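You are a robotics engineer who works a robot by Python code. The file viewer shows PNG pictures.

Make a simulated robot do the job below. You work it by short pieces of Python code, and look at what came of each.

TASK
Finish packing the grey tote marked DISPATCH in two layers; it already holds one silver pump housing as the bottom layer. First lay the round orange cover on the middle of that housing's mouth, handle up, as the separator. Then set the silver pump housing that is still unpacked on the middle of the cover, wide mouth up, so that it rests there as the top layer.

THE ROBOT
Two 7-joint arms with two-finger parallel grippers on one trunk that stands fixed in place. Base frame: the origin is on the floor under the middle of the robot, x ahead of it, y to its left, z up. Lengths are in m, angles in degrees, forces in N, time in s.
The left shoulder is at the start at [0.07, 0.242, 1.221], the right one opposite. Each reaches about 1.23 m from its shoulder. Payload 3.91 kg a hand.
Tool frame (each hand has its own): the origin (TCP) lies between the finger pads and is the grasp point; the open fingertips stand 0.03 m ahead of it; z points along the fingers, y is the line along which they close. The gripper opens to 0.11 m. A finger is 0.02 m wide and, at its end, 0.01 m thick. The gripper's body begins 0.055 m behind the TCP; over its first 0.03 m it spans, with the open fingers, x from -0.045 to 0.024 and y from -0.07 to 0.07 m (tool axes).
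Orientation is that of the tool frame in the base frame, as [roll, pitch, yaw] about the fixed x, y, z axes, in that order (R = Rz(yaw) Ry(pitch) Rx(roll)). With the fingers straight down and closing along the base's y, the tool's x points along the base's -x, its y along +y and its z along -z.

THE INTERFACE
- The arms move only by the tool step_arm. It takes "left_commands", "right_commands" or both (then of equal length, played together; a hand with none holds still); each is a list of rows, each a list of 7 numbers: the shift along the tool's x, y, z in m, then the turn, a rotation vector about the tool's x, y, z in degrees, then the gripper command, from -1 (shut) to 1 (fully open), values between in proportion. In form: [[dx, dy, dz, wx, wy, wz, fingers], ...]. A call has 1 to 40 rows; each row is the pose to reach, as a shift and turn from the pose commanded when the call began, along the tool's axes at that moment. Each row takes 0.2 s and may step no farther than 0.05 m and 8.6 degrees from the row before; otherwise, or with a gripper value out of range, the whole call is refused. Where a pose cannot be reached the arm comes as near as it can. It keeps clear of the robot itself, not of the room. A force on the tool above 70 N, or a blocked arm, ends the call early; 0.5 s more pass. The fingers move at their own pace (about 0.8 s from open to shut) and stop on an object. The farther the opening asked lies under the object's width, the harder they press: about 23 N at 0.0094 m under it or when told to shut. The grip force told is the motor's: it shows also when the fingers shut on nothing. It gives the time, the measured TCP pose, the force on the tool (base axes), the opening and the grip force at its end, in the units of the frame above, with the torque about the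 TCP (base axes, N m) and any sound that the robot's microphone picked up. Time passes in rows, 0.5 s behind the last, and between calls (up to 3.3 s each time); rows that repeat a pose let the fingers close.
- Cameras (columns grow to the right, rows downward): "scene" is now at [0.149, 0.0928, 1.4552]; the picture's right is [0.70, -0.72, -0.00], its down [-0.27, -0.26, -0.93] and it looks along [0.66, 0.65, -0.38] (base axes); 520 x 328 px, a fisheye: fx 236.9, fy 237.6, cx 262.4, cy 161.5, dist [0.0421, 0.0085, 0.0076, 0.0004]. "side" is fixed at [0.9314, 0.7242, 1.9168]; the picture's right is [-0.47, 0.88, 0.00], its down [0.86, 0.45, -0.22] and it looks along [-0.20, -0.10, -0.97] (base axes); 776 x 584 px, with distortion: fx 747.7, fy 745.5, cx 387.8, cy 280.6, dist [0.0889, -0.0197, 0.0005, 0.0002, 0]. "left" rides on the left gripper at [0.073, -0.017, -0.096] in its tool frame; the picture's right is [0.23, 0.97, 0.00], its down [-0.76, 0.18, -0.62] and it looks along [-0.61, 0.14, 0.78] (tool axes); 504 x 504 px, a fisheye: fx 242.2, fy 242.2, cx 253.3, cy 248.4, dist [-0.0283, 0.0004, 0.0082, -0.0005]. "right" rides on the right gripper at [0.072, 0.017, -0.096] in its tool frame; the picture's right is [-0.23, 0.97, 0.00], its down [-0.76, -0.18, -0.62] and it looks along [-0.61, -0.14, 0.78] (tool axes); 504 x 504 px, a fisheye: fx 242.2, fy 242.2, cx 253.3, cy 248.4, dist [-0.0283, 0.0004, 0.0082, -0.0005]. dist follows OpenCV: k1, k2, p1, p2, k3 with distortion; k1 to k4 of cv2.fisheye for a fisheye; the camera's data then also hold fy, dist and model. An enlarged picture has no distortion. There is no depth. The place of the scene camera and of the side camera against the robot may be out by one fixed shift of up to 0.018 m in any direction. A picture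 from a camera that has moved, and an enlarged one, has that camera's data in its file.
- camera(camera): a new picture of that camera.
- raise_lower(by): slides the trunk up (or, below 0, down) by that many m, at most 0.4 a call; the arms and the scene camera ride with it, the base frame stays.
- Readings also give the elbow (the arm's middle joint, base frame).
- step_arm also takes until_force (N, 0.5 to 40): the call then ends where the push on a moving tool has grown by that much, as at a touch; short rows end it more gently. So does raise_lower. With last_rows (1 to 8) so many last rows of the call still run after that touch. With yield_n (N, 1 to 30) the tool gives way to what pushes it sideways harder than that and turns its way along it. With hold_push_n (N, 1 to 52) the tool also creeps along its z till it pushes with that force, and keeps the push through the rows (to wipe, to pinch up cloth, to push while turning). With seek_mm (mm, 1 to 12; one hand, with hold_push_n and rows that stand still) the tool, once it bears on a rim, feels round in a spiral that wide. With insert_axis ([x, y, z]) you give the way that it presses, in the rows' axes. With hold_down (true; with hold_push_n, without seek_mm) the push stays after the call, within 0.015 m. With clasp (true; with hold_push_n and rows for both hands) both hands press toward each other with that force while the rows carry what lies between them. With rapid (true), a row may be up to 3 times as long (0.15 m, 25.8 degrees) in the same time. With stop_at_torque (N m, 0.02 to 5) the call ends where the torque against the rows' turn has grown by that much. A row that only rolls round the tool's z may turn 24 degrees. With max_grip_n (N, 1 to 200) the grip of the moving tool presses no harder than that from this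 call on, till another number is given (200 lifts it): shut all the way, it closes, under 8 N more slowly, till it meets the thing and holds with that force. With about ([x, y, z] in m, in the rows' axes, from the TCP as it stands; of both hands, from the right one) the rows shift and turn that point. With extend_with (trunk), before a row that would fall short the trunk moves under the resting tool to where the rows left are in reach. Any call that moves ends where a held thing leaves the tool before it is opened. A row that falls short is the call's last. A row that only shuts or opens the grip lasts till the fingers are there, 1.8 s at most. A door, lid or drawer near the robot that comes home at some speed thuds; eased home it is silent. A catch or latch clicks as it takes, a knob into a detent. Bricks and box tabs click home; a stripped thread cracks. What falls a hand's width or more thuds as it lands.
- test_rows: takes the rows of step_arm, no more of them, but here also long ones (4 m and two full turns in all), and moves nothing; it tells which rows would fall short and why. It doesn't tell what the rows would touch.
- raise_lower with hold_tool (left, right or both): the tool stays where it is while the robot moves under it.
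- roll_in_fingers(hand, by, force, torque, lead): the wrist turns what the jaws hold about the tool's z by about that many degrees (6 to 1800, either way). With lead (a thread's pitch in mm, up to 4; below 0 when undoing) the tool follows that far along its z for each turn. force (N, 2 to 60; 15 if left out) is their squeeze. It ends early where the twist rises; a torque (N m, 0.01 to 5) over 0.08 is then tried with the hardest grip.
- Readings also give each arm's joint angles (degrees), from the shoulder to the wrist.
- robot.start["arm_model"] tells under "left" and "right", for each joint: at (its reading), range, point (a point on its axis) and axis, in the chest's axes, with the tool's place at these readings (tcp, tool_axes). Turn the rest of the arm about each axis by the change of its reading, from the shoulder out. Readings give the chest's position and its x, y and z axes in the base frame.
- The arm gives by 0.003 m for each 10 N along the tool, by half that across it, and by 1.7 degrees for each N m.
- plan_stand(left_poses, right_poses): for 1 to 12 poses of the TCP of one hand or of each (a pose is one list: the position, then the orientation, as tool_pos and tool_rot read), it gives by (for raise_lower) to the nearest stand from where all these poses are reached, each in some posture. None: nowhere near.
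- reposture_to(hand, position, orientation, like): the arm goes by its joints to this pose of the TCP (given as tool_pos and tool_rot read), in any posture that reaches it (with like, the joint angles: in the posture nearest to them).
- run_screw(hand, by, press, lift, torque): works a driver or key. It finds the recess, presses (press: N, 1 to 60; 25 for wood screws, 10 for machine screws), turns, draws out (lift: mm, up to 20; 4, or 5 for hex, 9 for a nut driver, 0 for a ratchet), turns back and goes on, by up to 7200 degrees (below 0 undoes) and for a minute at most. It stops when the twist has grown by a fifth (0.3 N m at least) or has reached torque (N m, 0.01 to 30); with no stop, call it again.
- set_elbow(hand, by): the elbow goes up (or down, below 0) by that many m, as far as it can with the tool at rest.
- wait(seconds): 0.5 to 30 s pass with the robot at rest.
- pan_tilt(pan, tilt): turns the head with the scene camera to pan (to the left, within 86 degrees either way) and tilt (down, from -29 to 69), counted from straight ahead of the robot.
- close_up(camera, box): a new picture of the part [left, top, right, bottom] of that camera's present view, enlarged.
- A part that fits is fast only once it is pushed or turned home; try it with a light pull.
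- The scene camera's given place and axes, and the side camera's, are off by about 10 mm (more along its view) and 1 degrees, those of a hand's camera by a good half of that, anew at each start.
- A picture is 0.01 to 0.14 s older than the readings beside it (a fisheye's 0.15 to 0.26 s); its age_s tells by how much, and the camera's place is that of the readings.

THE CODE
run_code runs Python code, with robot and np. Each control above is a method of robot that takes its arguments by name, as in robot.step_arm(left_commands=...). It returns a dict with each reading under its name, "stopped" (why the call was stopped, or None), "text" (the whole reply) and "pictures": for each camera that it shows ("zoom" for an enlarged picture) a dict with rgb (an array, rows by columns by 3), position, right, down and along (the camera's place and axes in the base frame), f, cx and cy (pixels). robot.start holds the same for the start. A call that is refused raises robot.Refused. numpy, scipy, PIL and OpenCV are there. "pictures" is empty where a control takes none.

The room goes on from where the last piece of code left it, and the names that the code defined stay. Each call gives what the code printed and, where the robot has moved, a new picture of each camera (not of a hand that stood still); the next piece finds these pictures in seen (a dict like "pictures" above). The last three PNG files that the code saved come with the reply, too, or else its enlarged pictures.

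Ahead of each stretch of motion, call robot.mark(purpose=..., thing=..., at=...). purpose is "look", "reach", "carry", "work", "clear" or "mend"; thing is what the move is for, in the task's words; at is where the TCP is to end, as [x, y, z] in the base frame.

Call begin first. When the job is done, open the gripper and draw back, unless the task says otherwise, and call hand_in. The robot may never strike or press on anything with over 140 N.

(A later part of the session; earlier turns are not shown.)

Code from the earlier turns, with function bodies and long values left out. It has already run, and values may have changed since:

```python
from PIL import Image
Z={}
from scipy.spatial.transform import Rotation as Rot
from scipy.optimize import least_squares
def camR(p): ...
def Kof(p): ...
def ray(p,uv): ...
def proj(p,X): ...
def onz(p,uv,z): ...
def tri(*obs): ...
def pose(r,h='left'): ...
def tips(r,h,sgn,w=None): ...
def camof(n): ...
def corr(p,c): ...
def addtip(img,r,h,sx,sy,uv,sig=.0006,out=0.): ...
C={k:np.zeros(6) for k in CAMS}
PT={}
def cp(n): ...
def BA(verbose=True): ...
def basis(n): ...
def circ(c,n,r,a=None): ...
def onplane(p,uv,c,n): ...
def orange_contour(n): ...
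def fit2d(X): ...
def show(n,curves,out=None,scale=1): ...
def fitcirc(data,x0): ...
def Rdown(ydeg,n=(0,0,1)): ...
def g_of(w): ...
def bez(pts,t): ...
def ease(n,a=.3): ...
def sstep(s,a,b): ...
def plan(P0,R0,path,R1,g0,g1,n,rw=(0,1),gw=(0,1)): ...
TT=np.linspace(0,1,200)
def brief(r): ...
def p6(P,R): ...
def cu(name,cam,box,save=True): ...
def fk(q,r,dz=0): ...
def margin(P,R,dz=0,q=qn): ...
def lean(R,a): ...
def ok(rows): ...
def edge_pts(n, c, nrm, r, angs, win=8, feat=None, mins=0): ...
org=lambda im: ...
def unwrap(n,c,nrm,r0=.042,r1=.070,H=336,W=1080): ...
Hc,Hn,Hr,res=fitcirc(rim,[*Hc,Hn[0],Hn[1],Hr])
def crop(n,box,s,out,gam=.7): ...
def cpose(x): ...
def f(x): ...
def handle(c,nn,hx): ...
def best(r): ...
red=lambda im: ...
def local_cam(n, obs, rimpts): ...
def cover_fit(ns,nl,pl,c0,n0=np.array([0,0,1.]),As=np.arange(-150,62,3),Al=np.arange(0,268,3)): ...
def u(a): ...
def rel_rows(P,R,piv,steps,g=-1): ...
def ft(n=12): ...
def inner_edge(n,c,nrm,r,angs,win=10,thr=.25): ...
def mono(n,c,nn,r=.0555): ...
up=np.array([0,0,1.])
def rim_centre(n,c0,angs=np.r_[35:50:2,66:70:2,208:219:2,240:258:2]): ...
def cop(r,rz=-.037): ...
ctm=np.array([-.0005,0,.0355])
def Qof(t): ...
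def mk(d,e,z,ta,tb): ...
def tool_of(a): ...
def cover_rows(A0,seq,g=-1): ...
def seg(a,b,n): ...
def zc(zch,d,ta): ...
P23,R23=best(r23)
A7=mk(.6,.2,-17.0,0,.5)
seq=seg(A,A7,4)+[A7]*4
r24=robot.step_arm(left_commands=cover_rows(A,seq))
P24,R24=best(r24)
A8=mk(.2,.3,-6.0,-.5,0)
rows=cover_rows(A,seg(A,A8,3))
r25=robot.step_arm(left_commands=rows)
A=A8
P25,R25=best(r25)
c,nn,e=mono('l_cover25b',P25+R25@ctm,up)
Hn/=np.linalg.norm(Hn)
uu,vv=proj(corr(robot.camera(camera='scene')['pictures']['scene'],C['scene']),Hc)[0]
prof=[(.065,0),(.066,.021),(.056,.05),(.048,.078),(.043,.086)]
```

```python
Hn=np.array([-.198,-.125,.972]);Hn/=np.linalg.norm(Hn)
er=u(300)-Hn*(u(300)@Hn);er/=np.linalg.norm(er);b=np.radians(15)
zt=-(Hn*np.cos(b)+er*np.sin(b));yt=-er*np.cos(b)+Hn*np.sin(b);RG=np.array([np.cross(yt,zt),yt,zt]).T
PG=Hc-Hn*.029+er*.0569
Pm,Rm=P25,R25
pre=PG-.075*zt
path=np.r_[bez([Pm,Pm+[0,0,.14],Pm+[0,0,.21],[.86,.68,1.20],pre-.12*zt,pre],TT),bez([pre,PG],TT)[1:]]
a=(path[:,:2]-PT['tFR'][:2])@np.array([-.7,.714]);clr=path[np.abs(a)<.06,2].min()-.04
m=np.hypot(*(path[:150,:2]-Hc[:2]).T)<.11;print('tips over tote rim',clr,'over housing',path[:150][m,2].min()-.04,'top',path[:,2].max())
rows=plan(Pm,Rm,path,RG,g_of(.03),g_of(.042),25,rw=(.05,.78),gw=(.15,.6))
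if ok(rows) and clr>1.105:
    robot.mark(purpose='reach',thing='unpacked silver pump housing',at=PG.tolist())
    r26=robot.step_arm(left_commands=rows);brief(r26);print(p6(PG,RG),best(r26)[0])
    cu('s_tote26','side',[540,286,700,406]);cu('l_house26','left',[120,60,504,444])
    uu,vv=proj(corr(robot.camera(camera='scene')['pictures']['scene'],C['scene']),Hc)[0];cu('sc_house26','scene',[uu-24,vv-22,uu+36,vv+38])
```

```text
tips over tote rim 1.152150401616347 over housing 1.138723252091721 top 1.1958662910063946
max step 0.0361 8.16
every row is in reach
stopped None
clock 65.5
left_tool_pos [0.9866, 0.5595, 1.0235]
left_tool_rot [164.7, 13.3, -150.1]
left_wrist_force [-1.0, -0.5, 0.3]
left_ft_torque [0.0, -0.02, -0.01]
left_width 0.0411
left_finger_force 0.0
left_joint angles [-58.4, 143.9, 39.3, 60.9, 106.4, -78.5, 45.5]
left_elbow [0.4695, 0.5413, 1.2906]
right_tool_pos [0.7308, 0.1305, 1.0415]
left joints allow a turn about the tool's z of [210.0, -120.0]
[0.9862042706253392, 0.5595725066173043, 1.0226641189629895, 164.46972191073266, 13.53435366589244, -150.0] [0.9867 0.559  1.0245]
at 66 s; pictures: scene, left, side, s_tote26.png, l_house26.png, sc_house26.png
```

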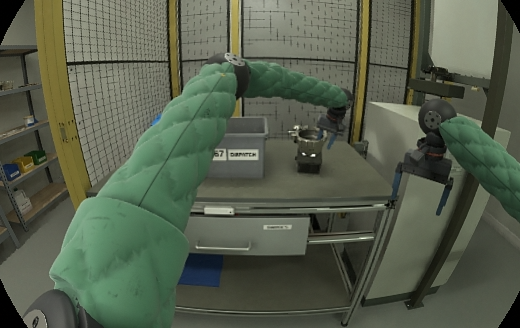

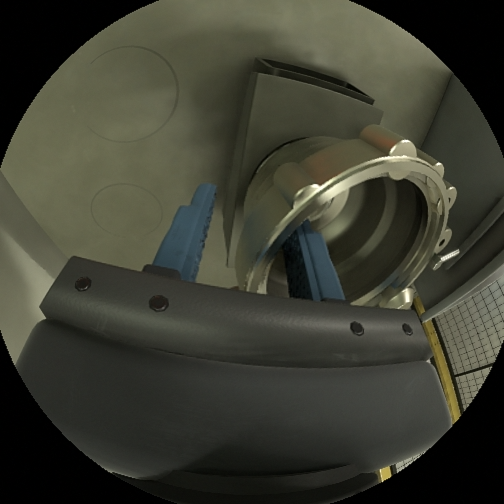

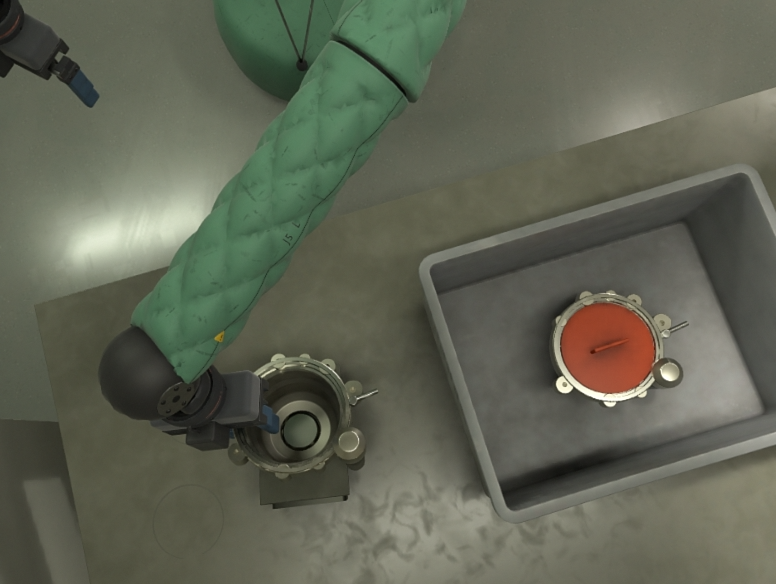

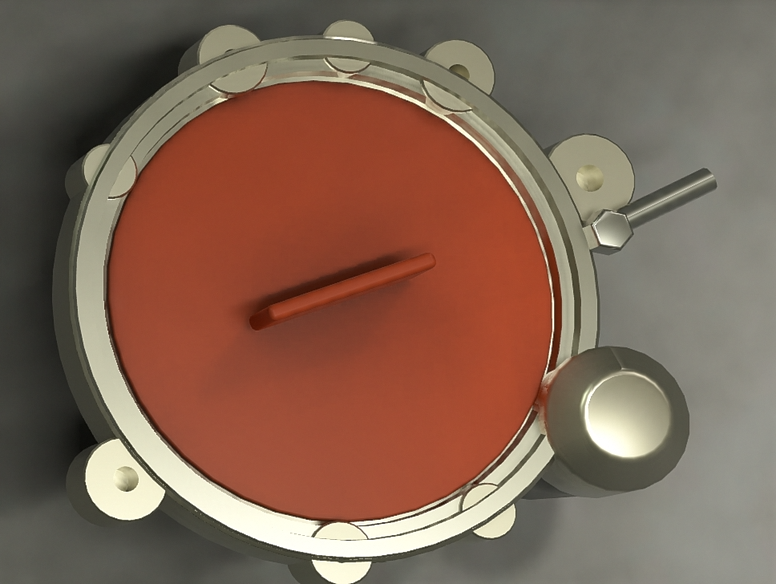

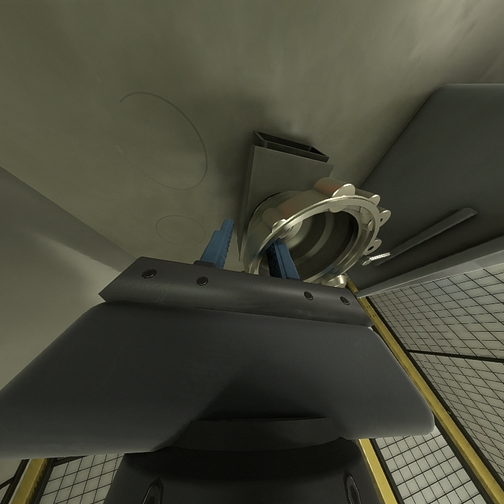

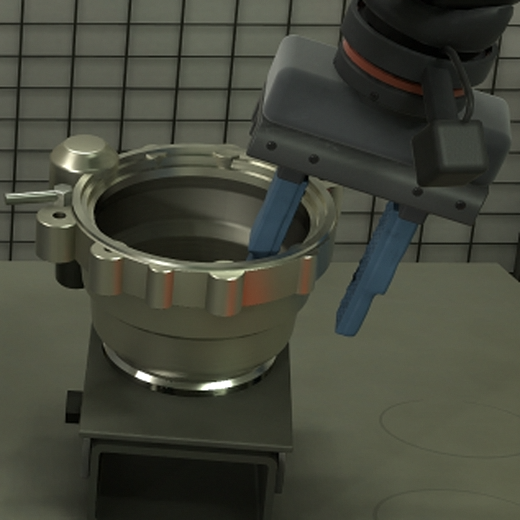

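```python
cu('l_house26','left',[230,110,470,330],False)
P26,R26=best(r26)
rows=[[0,0,0,0,0,0,-1]]+plan(P26,R26,bez([P26,P26+Hn*.04],TT),R26,-1,-1,7)
rows+=[rows[-1]]
if ok(rows):
    robot.mark(purpose='carry',thing='unpacked silver pump housing',at=[.71,.838,1.04])
    r27=robot.step_arm(left_commands=rows);brief(r27)
    cu('l_house27','left',[230,110,470,330],False);cu('s_house27','side',[205,335,395,478])
    Image.fromarray(np.hstack([Z['l_house26']['rgb'],Z['l_house27']['rgb']])).save('cmp.png')
    uu,vv=proj(corr(robot.camera(camera='scene')['pictures']['scene'],C['scene']),Hc+.03*Hn)[0];cu('sc_house27','scene',[uu-26,vv-20,uu+32,vv+38])
```

```text
max step 0.0072 0.0
every row is in reach
stopped None
clock 68.4
left_tool_pos [0.9765, 0.5534, 1.0614]
left_tool_rot [165.1, 13.5, -150.1]
left_wrist_force [-1.8, 1.7, -15.8]
left_ft_torque [-0.87, -0.38, 0.0]
left_width 0.0148
left_finger_force 22.9
left_joint angles [-55.2, 143.4, 39.5, 62.8, 106.6, -80.4, 45.9]
left_elbow [0.4559, 0.5467, 1.312]
right_tool_pos [0.7309, 0.131, 1.0415]
left joints allow a turn about the tool's z of [210.0, -120.0]
at 68 s; pictures: scene, left, side, s_house27.png, cmp.png, sc_house27.png
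```

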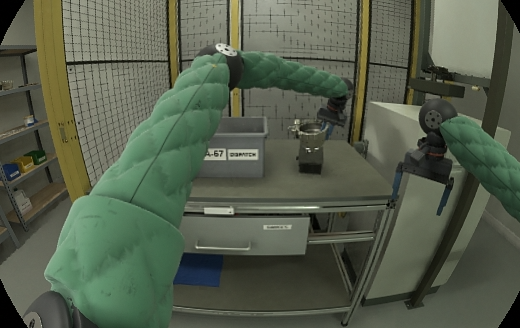

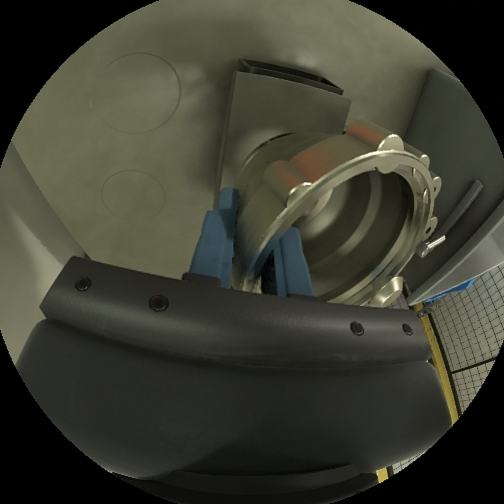

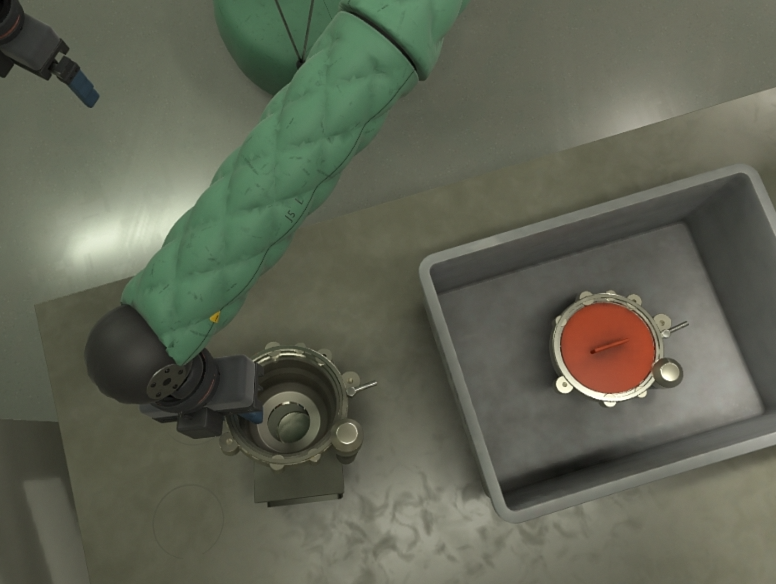

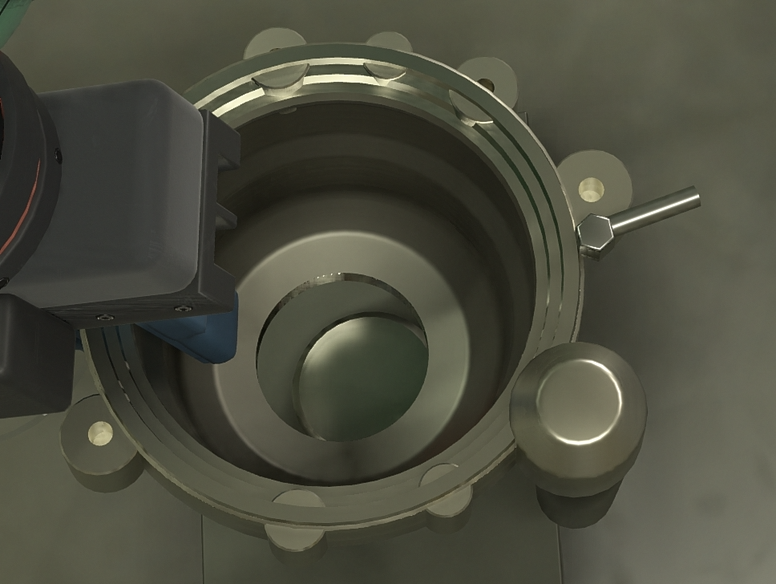

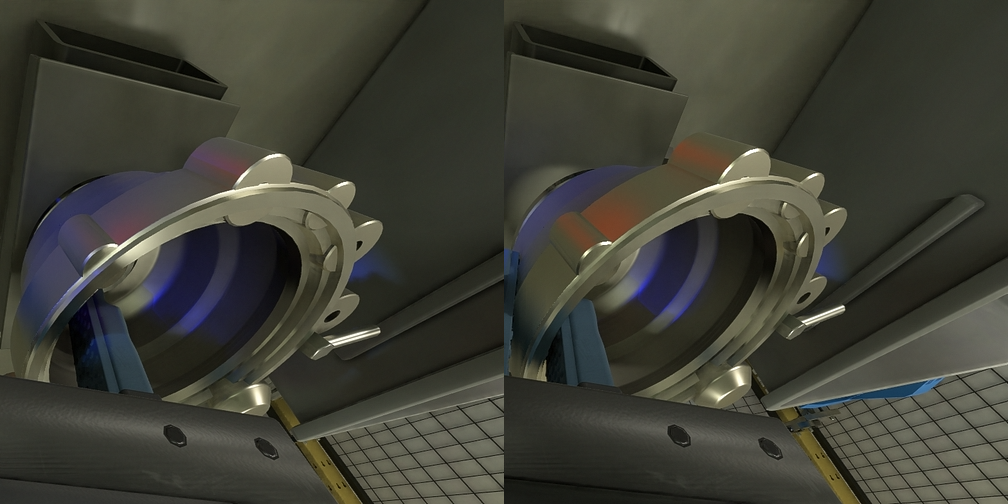

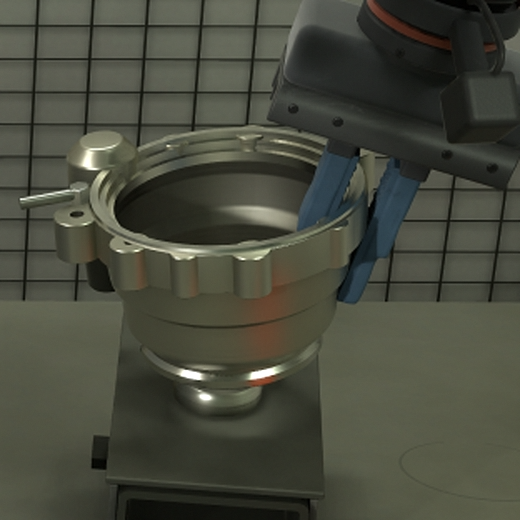

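```python
def on_h(uv,h): return onplane(cp('s_house25'),[uv],Hc+h*Hn,Hn)[0]
MP={'lug':on_h((99,453),-.001),'lug2':on_h((612,180),-.0005),'hex':on_h((613,226),.007),'pin':on_h((723,183),.006),'cap':on_h((596,409),.011),'hole':on_h((382,359),-.075)}
ref={'sc':{'lug2':(110,154),'cap':(136,82),'pin':(56,137)},'l':{'lug2':(333,317),'pin':(379,331),'hex':(324,353)}}
def house_fit(obs,x0=np.zeros(6)):
    def f(x):
        Q=Rot.from_rotvec(x[3:]).as_matrix();r=[]
        for n,d in obs.items():
            k=n.split('_')[0]
            for name,uv in d.items():
                e=proj(cp(n),Hc+x[:3]+Q@(MP[name]-Hc))[0]-uv
                if k!='s': e-=proj(cp({'sc':'sc_house25','l':'l_house26'}[k]),MP[name])[0]-ref[k][name]
                r.append(e/(1 if k=='s' else 1.5))
        return np.concatenate(r)
    s=least_squares(f,x0,x_scale=.01);print(s.fun.round(1));Q=Rot.from_rotvec(s.x[3:]).as_matrix();return Hc+s.x[:3],Q
c27,Q27=house_fit({'s_house27':{'lug':(100,433),'lug2':(591,189),'hex':(595,232),'pin':(698,196),'cap':(580,402),'hole':(343,357)},
 'sc_house27':{'lug2':(76,214),'cap':(99,140),'pin':(20,204)},'l_house27':{'lug2':(301,298),'pin':(339,310),'hex':(287,335)}})
n0=Hc-MP['hole'];n0/=np.linalg.norm(n0);print(n0,Hn)
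n27=Q27@n0;print(c27,n27,Rot.from_matrix(Q27).as_rotvec(degrees=True))
P27,R27=best(r27);base_t=R27.T@(c27-.086*n27-P27);n_t=R27.T@n27;print(base_t,n_t,np.degrees(np.arccos(-n_t[2])))
HT=onz(cp('s_tote26'),[(273,315),(435,260)],1.0045);print('handle top',HT,HT.mean(0),np.linalg.norm(HT[0]-HT[1]))
show('sc_house27',[circ(c27-n27*d,n27,r,np.arange(120,310,4)) for r,d in prof],scale=2)
show('s_house27',[circ(c27-n27*d,n27,r) for r,d in [(.065,0),(.0536,.008),(.035,.075),(.024,.075)]])
```

```text
[-0.  -0.3 -0.3  1.1 -0.1  0.3 -0.6 -0.3  1.2  0.1  0.5 -0.5  0.8 -0.9  1.  -0.7  0.5 -1.5 -1.9  0.1 -1.  -1.4  3.2 -2. ]
[-0.1997 -0.1381  0.9701] [-0.198  -0.125   0.9722]
[0.9439 0.5995 1.0821] [-0.2641 -0.0419  0.9636] [-5.3742 -3.6889 -1.3433]
[-0.0014  0.0296  0.0753] [ 0.018   0.3481 -0.9373] 20.397144605597283
handle top [[0.7211 0.8804 1.0045]
 [0.6902 0.9097 1.0045]] [0.7056 0.895  1.0045] 0.04262080114315505
at 68 s; pictures: sc_house27_ov.png, s_house27_ov.png
```

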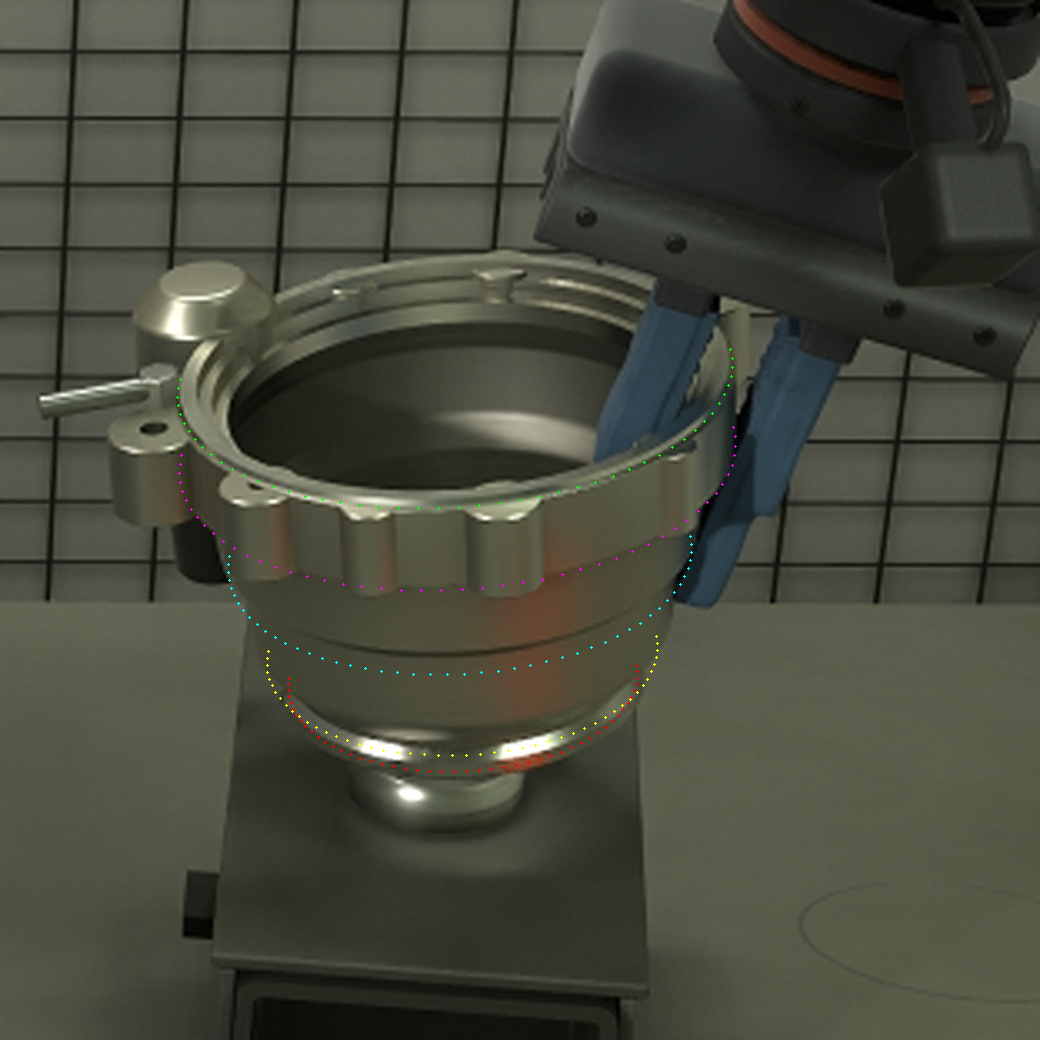

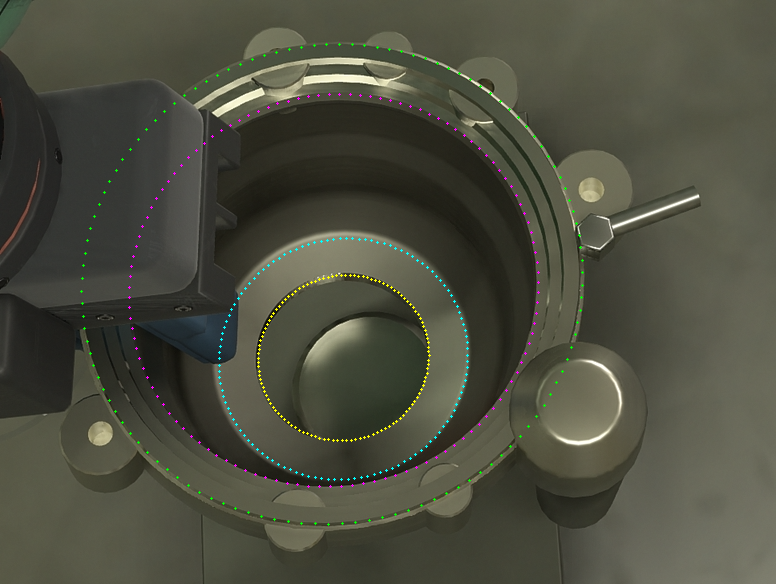

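```python
Rl=Rot.align_vectors([up],[n27])[0].as_matrix()@R27
yaz=np.degrees(np.arctan2(Rl[1,1],Rl[0,1]));RF=Rot.from_euler('z',96-yaz,degrees=True).as_matrix()@Rl;print(yaz)
B0=P27+R27@base_t;B1=np.array([.7057,.895,1.017])
bp=bez([B0,B0+[-.005,0,.12],B0+[-.01,.01,.2],[.84,.75,1.15],B1+[0,0,.17],B1+[0,0,.11],B1+[0,0,.07],B1],TT)
L=np.r_[0,np.cumsum(np.linalg.norm(np.diff(bp,axis=0),axis=1))];print('length',L[-1]);L/=L[-1]
rv=Rot.from_matrix(R27.T@RF).as_rotvec(degrees=True)
hp=np.r_[np.concatenate([circ(c27-n27*d,n27,r,np.arange(0,360,15)) for r,d in [(.083,0),(.083,.021),(.056,.05),(.048,.086)]]),[c27+Q27@(MP['pin']-Hc)],circ(c27+Q27@(MP['cap']-Hc)-.076*n27,n27,.018,np.arange(0,360,45))]
hp=(hp-P27)@R27
gp=np.array([[x,y,z] for x in(-.045,0,.024) for y in(-.075,0,.075) for z in(-.055,-.08,-.105)]+[[.073+a,-.017+b_,-.1+c_] for a in(-.02,.03) for b_ in(-.025,.025) for c_ in(-.03,.02)])
cs=[PT['tFR'],PT['tFL'],PT['tFL']+PT['tBR']-PT['tFR'],PT['tBR']];cen=np.mean(cs,0)
def wall_dist(X):
    d=[]
    for a_,b_ in zip(cs,cs[1:]+cs[:1]):
        e=(b_-a_)[:2];t=np.clip((X[:,:2]-a_[:2])@e/(e@e),0,1);nn=cen[:2]-(a_+b_)[:2]/2;nn/=np.linalg.norm(nn)
        h=np.maximum(np.linalg.norm(X[:,:2]-(a_[:2]+np.outer(t,e)+.007*nn),axis=1)-.007,0);d.append(np.hypot(h,np.maximum(X[:,2]-1.081,0)).min())
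    return min(d)
rows=[];cl=[]
for s in ease(26,.35):
    w=rv*sstep(s,.05,.8);R=R27@Rot.from_rotvec(w,degrees=True).as_matrix();P=np.array([np.interp(s,L,bp[:,k]) for k in range(3)])-R@base_t
    rows.append([*map(float,R27.T@(P-P27)),*map(float,w),-1]);cl.append((wall_dist(hp@R.T+P),wall_dist(gp@R.T+P)))
PF=P.copy();print('clearance housing, hand',np.min(cl,0),'hand when set down',wall_dist(gp@RF.T+PF-[0,0,.035]),'top',bp[:,2].max())
if ok(rows) and np.min(cl)>.02:
    robot.mark(purpose='carry',thing='unpacked silver pump housing',at=(PF-[0,0,.0325]).tolist())
    r28=robot.step_arm(left_commands=rows);brief(r28);print(p6(PF,RF),best(r28)[0])
    cu('l_house28','left',[230,110,470,330],False);cu('s_house28','side',[540,265,740,415])
    Image.fromarray(np.hstack([Z['l_house27']['rgb'],Z['l_house28']['rgb']])).save('cmp.png')
    uu,vv=proj(corr(robot.camera(camera='scene')['pictures']['scene'],C['scene']),B1+[0,0,.086])[0];cu('sc_house28','scene',[uu-28,vv-28,uu+28,vv+28])
```

```text
118.91811131539987
length 0.5852860772359861
clearance housing, hand [0.0433 0.0323] hand when set down 0.02127592959535231 top 1.1593160458630514
every row is in reach
stopped None
clock 74.8
left_tool_pos [0.7121, 0.8408, 1.0811]
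left_tool_rot [159.5, -1.4, -173.6]
left_wrist_force [-0.2, -0.1, -15.4]
left_ft_torque [-0.99, -0.04, -0.03]
left_width 0.0148
left_finger_force 22.8
left_joint angles [-30.2, 112.8, 28.2, 79.1, 89.3, -92.9, 6.1]
left_elbow [0.2067, 0.7338, 1.2556]
right_tool_pos [0.7309, 0.1308, 1.0414]
left joints allow a turn about the tool's z of [170.0, -160.0]
[0.7113865570619599, 0.8413275050824507, 1.0773351189852525, 159.62774839499065, -1.0295248603667202, -173.61771683921654] [0.7125 0.8405 1.0811]
at 75 s; pictures: scene, left, side, s_house28.png, cmp.png, sc_house28.png
```

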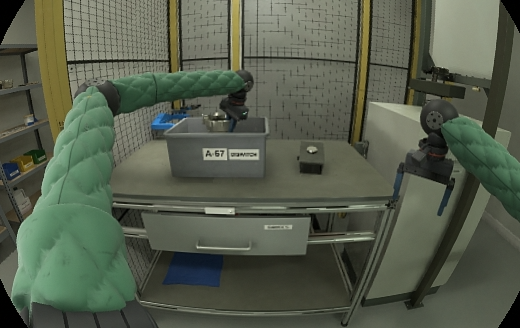

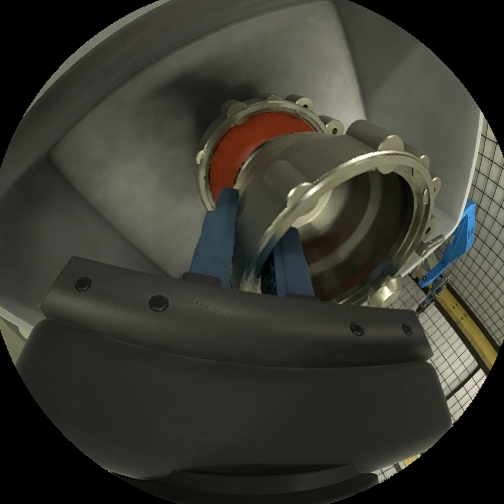

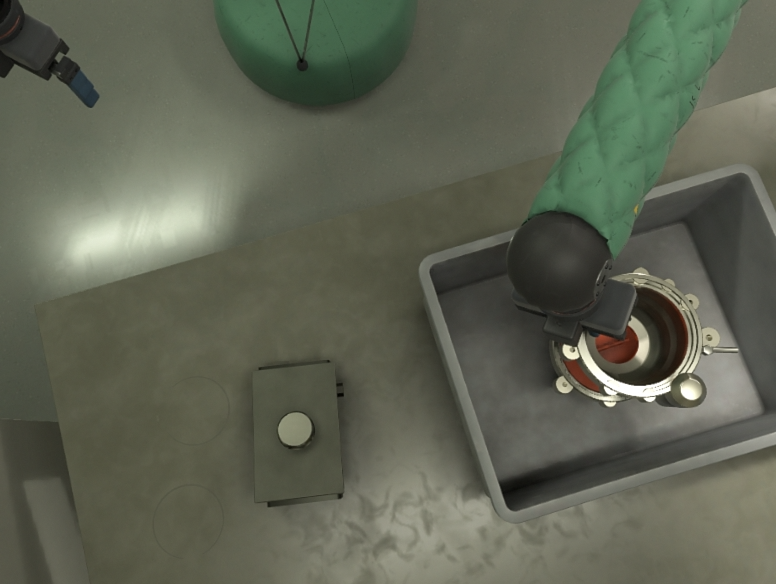

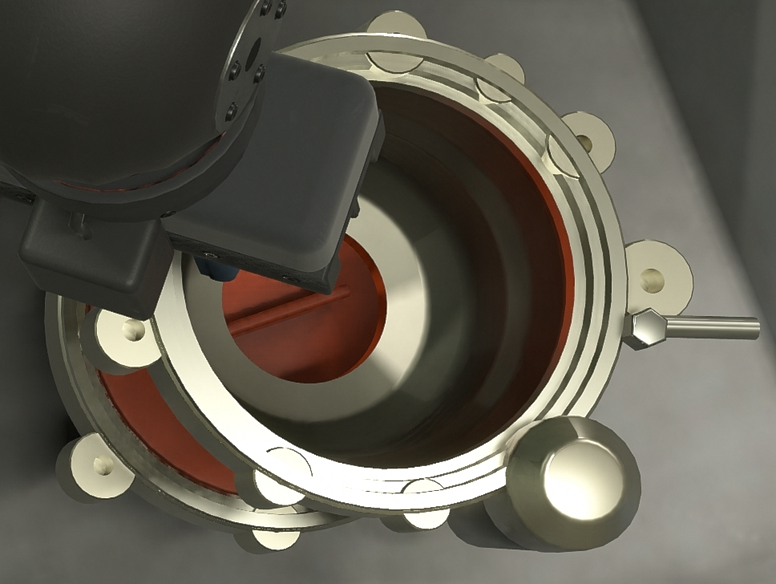

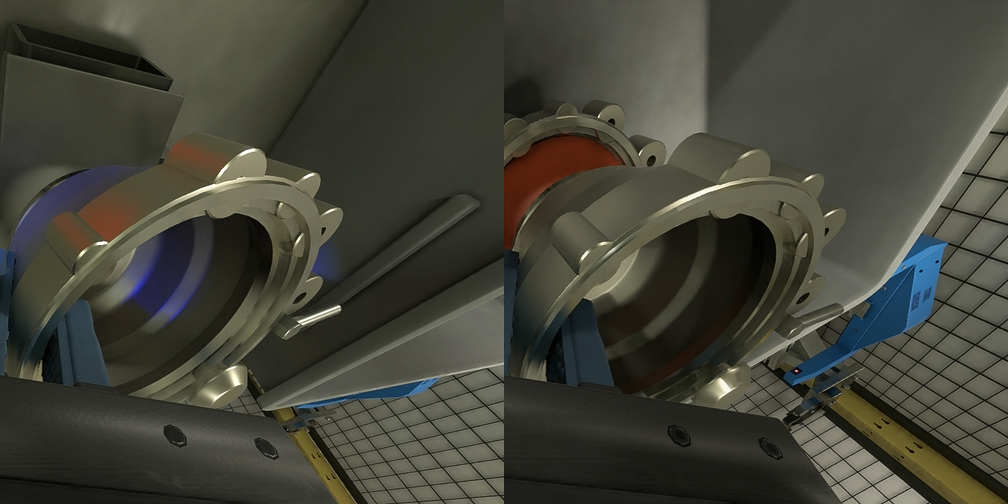

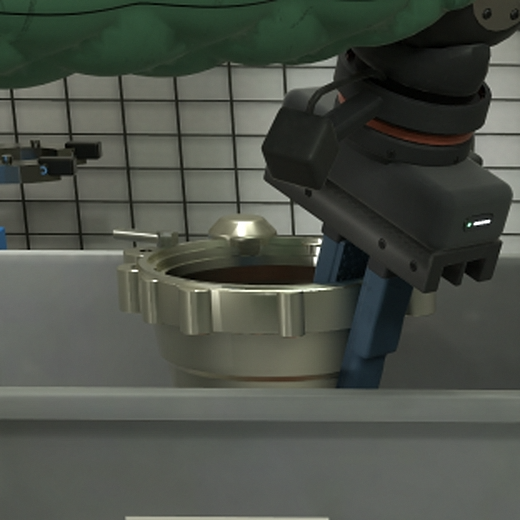

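```python
P28,R28=best(r28);print('by the hand',P28+R28@base_t,R28@n_t)
Qg=R28@R27.T@Q27;cg=P28+R28@R27.T@(c27-P27)
c28,Q28=house_fit({'s_house28':{'lug':(133,328),'lug2':(652,281),'hex':(650,327),'pin':(759,328),'cap':(584,481),'hole':(304,301)},
 'sc_house28':{'cap':(243,219),'pin':(114,234)}},np.r_[cg-Hc,Rot.from_matrix(Qg).as_rotvec()])
n28=Q28@n0;print('by the cameras',c28-.086*n28,n28)
hole=[(222,300),(232,340),(262,372),(305,383),(345,372),(376,340),(387,300),(375,260),(352,236)]
for z in (1.028,1.031,1.034): print(z,fit2d(onz(cp('s_house28'),hole,z)))
print('handle end now',onz(cp('s_house28'),(349,290),1.0045),HT[1])
cu('s_hole28','side',[550,296,680,394])
show('sc_house28',[circ(c28-n28*d,n28,r,np.arange(0,360,4)) for r,d in prof[:2]],scale=2)
show('s_house28',[circ(c28-n28*d,n28,r) for r,d in [(.065,0),(.0536,.008),(.035,.075),(.024,.075),(.024,.086)]])
```

```text
by the hand [0.7064 0.8943 1.0209] [ 0.0067 -0.0015  1.    ]
[ 1.8 -0.6 -1.8 -0.9 -1.9 -0.4 -2.9  1.3  2.5  1.   2.6 -0.6 -1.  -1.   1.5 -0.8]
by the cameras [0.7061 0.8938 1.0195] [0.012  0.0033 0.9999]
1.028 (array([0.7058, 0.8931, 0.0248]), np.float64(0.0004581543436643595))
1.031 (array([0.7065, 0.8925, 0.0248]), np.float64(0.00045656969158635815))
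1.034 (array([0.7073, 0.8919, 0.0247]), np.float64(0.00045498456699689694))
handle end now [0.6905 0.9092 1.0045] [0.6902 0.9097 1.0045]
at 75 s; pictures: s_hole28.png, sc_house28_ov.png, s_house28_ov.png
```

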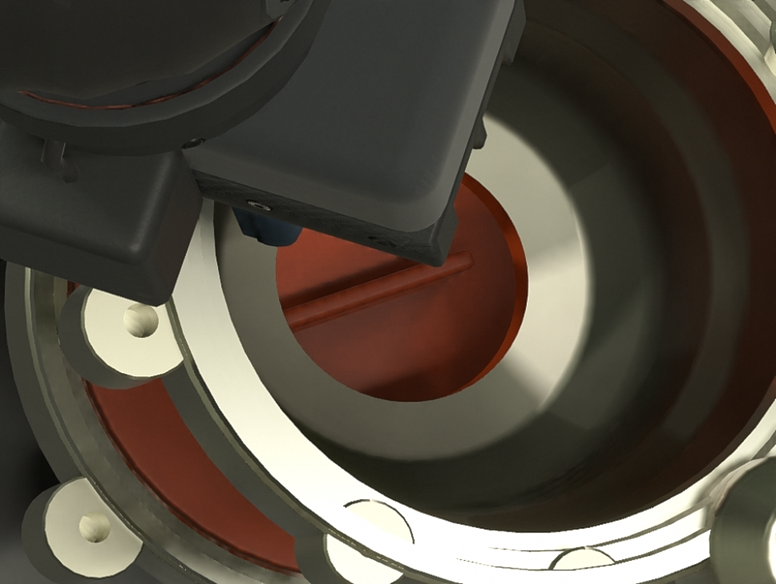

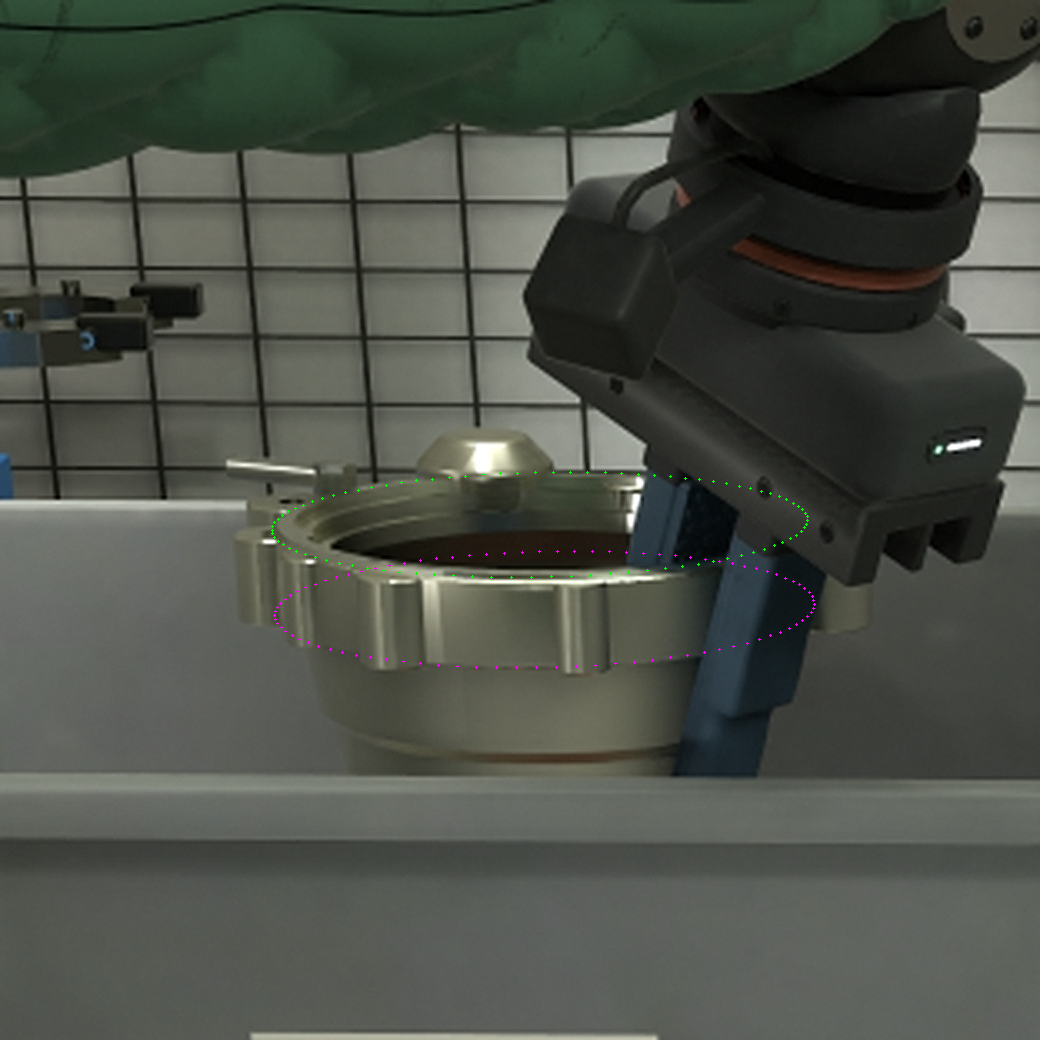

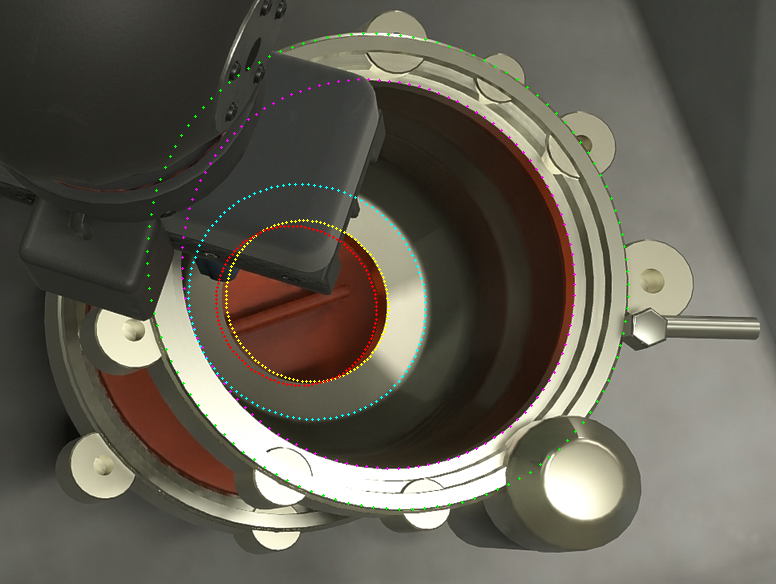

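```python
Bn=P28+R28@base_t;sh=np.array([-.0006,.0016,0])
zs=np.r_[3,7,11,np.arange(13.5,32,2.5),np.arange(33,47,1.5)]
steps=[(sh*min(1,z/7)+np.array([0,0,-z/1000]),np.array([0,-1.2,0])*min(1,z/7)) for z in zs]
rows=rel_rows(P28,R28,Bn,steps)
if ok(rows):
    robot.mark(purpose='carry',thing='unpacked silver pump housing',at=(P28+sh-[0,0,.036]).tolist())
    r29=robot.step_arm(left_commands=rows,until_force=12);brief(r29)
    P29,R29=best(r29);print('base',P29+R29@base_t,R29@n_t)
    cu('s_house29','side',[540,265,740,415]);cu('l_house29','left',[170,70,450,350])
    uu,vv=proj(corr(robot.camera(camera='scene')['pictures']['scene'],C['scene']),B1+[0,0,.07])[0];cu('sc_house29','scene',[uu-28,vv-28,uu+28,vv+28])
```

```text
every row is in reach
stopped stopped in row 16 (left hand): the force on the tool changed by as much as was asked; the commanded pose now lies on the row's line, as far along as the tool got
clock 78.6
left_tool_pos [0.7093, 0.8418, 1.0476]
left_tool_rot [158.9, 0.7, -173.6]
left_wrist_force [-0.4, 0.7, -9.8]
left_ft_torque [-0.68, -0.15, 0.02]
left_width 0.0148
left_finger_force 23.2
left_joint angles [-30.3, 110.7, 27.1, 81.6, 86.9, -89.7, 8.6]
left_elbow [0.2044, 0.7441, 1.2462]
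right_tool_pos [0.731, 0.131, 1.0411]
stopped in row 16 (left hand) the force on the tool changed by as much as was asked; the commanded pose now lies on the row's line, as far along as the tool got
left joints allow a turn about the tool's z of [170.0, -160.0]
base [0.7055 0.8963 0.9874] [-0.0286 -0.016   0.9995]
at 79 s; pictures: scene, left, side, s_house29.png, l_house29.png, sc_house29.png
```

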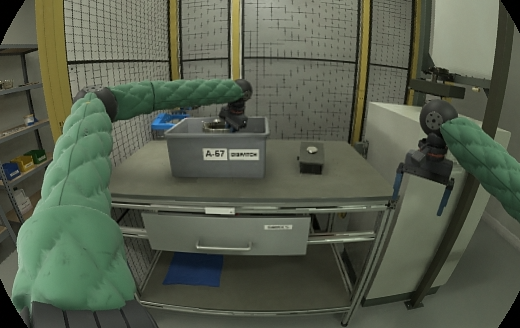

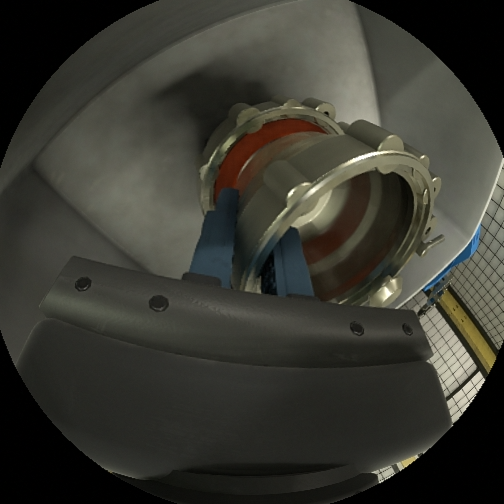

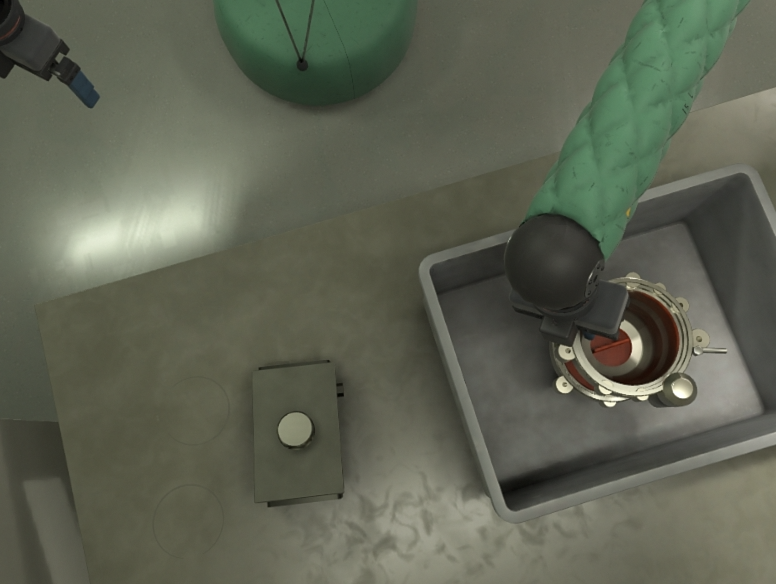

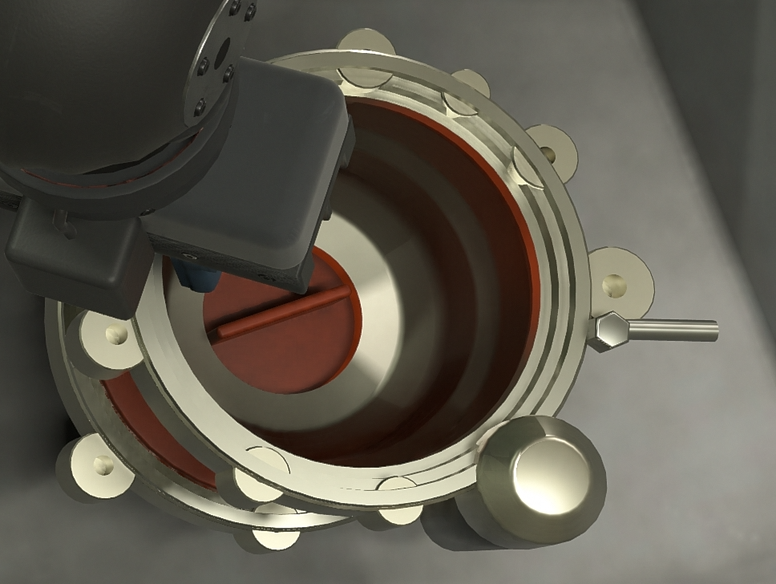

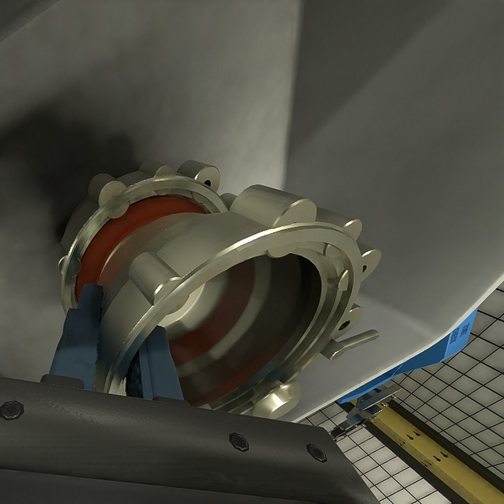

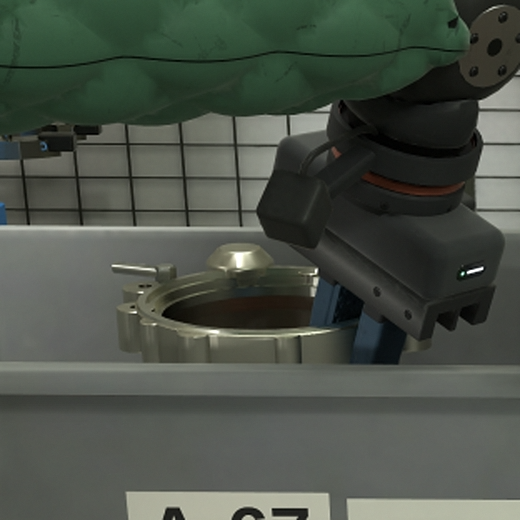

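```python
rows=rel_rows(P29,R29,P29,[(np.array([0,0,-z]),np.zeros(3)) for z in(.0013,.0025,.0025,.0025)])
r30=robot.step_arm(left_commands=rows);brief(r30)
P30,R30=best(r30);print('base',P30+R30@base_t,R30@n_t)
if r30['left_mean force'][2]>-8.5:
    robot.mark(purpose='clear',thing='silver pump housing, top layer',at=P30.tolist())
    r31=robot.step_arm(left_commands=[[0,0,0,0,0,0,g_of(w)] for w in(.016,.042)]);brief(r31)
cu('s_house31','side',[540,265,740,415]);cu('l_house31','left',[170,70,450,350])
uu,vv=proj(corr(robot.camera(camera='scene')['pictures']['scene'],C['scene']),B1+[0,0,.07])[0];cu('sc_house31','scene',[uu-28,vv-28,uu+28,vv+28])
```

```text
stopped None
clock 79.5
left_tool_pos [0.7098, 0.8423, 1.0477]
left_tool_rot [158.9, 0.5, -173.4]
left_wrist_force [-2.2, -3.0, -6.7]
left_ft_torque [-0.6, -0.22, 0.03]
left_width 0.0148
left_finger_force 23.3
left_joint angles [-30.7, 110.9, 27.1, 81.2, 87.2, -89.7, 8.3]
left_elbow [0.2045, 0.7427, 1.246]
right_tool_pos [0.7307, 0.1306, 1.0414]
right_mean force [-0.19, 0.24, 0.38]
left_mean force [-2.22, -2.3, -6.05]
left joints allow a turn about the tool's z of [170.0, -160.0]
base [0.7052 0.8974 0.9882] [-0.0251 -0.0157  0.9996]
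stopped None
clock 82.2
left_tool_pos [0.7106, 0.8412, 1.0461]
left_tool_rot [159.4, -0.2, -173.4]
left_wrist_force [1.1, -0.7, 0.4]
left_ft_torque [0.02, 0.03, -0.01]
left_width 0.0418
left_finger_force 0.0
left_joint angles [-31.0, 111.1, 27.1, 81.0, 87.9, -90.0, 8.0]
left_elbow [0.2073, 0.7402, 1.2445]
right_tool_pos [0.7308, 0.1302, 1.0412]
right_mean force [0.27, 0.18, -0.21]
left_mean force [-0.2, -0.2, -1.81]
left joints allow a turn about the tool's z of [180.0, -160.0]
at 82 s; pictures: scene, left, side, s_house31.png, l_house31.png, sc_house31.png
```

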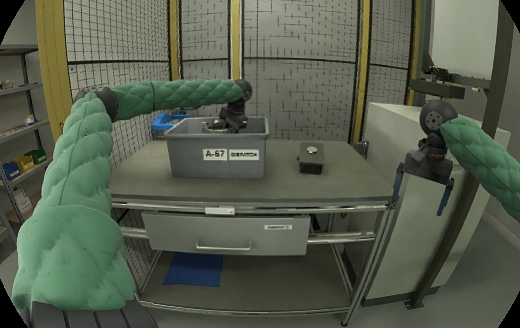

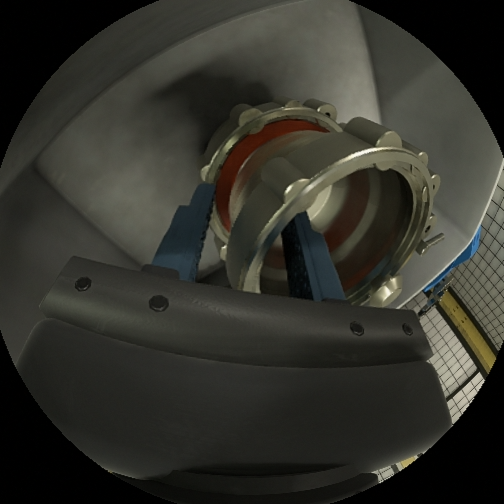

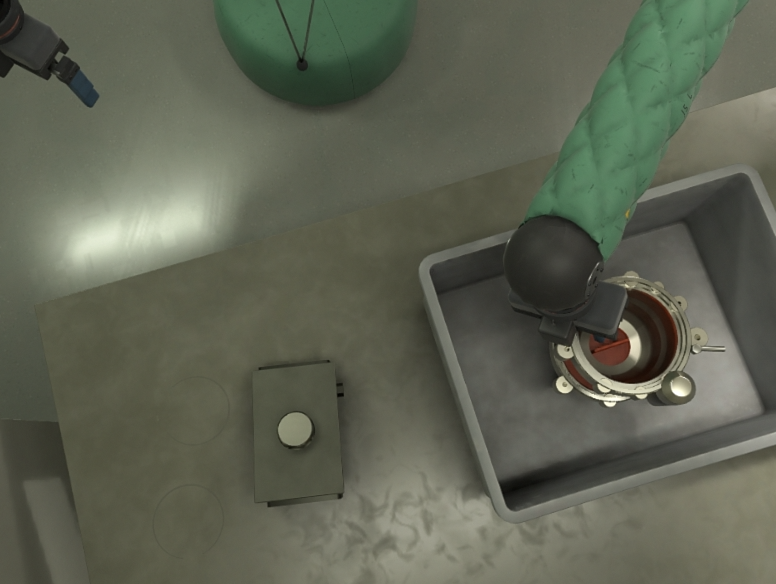

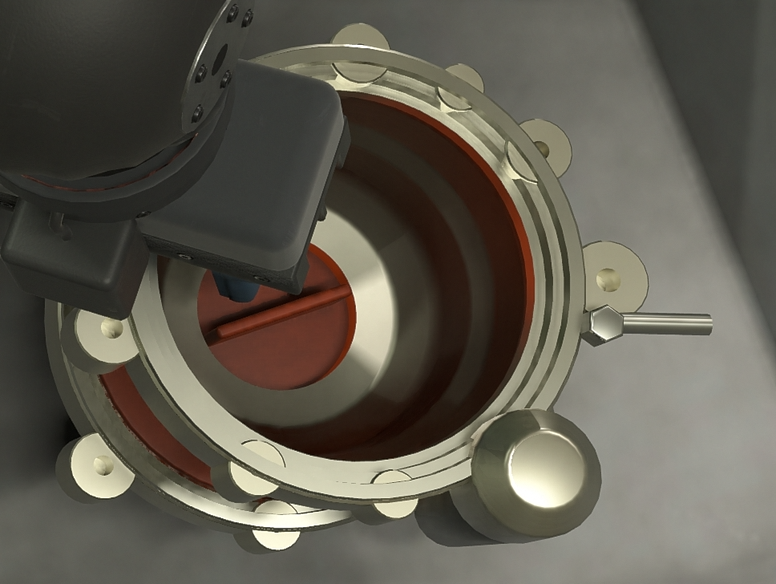

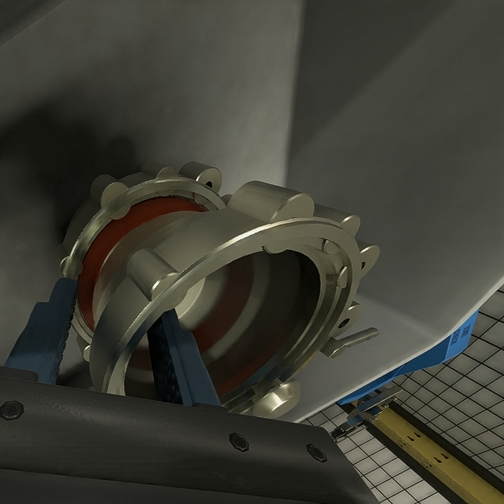

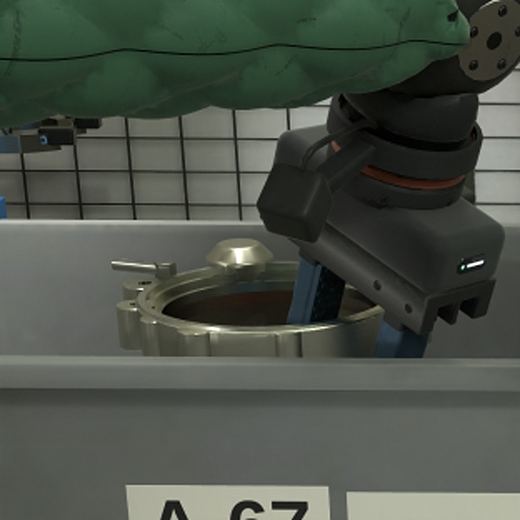

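```python
Pm,Rm=best(r31);d=-Rm[:,2]*.7+up*.3;d/=np.linalg.norm(d)
Pa=Pm+.07*d;P1=np.array([.66,.73,1.20])
path=np.r_[bez([Pm,Pa],TT),bez([Pa,Pa+.07*d,P1],TT)[1:]]
print('clearance',min(wall_dist(gp@Rm.T+p) for p in path[::5]))
rows=plan(Pm,Rm,path,Rdown(96),g_of(.042),1,11,rw=(.4,1),gw=(.45,.95))
if ok(rows):
    robot.mark(purpose='clear',thing='silver pump housing, top layer',at=P1.tolist())
    r32=robot.step_arm(left_commands=rows);brief(r32)
    cu('s_house32','side',[540,265,740,415])
    uu,vv=proj(corr(robot.camera(camera='left')['pictures']['left'],C['left']),B1+[0,0,-.01])[0];cu('l_house32','left',[max(0,uu-80),max(0,vv-80),min(504,uu+80),vv+80])
    uu,vv=proj(corr(robot.camera(camera='scene')['pictures']['scene'],C['scene']),B1+[0,0,.05])[0];cu('sc_house32','scene',[uu-28,vv-28,uu+28,vv+28])
```

```text
clearance 0.020318423921397835
max step 0.0251 5.82
every row is in reach
stopped None
clock 84.8
left_tool_pos [0.6589, 0.7325, 1.1974]
left_tool_rot [-179.9, 0.2, -173.9]
left_wrist_force [0.7, 0.4, 0.4]
left_ft_torque [0.0, 0.04, -0.01]
left_width 0.1077
left_finger_force 0.0
left_joint angles [-20.1, 109.2, 35.3, 85.2, 107.1, -104.2, 12.5]
left_elbow [0.1638, 0.7455, 1.2583]
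right_tool_pos [0.7307, 0.1303, 1.0414]
left joints allow a turn about the tool's z of [180.0, -160.0]
at 85 s; pictures: scene, left, side, s_house32.png, l_house32.png, sc_house32.png
```

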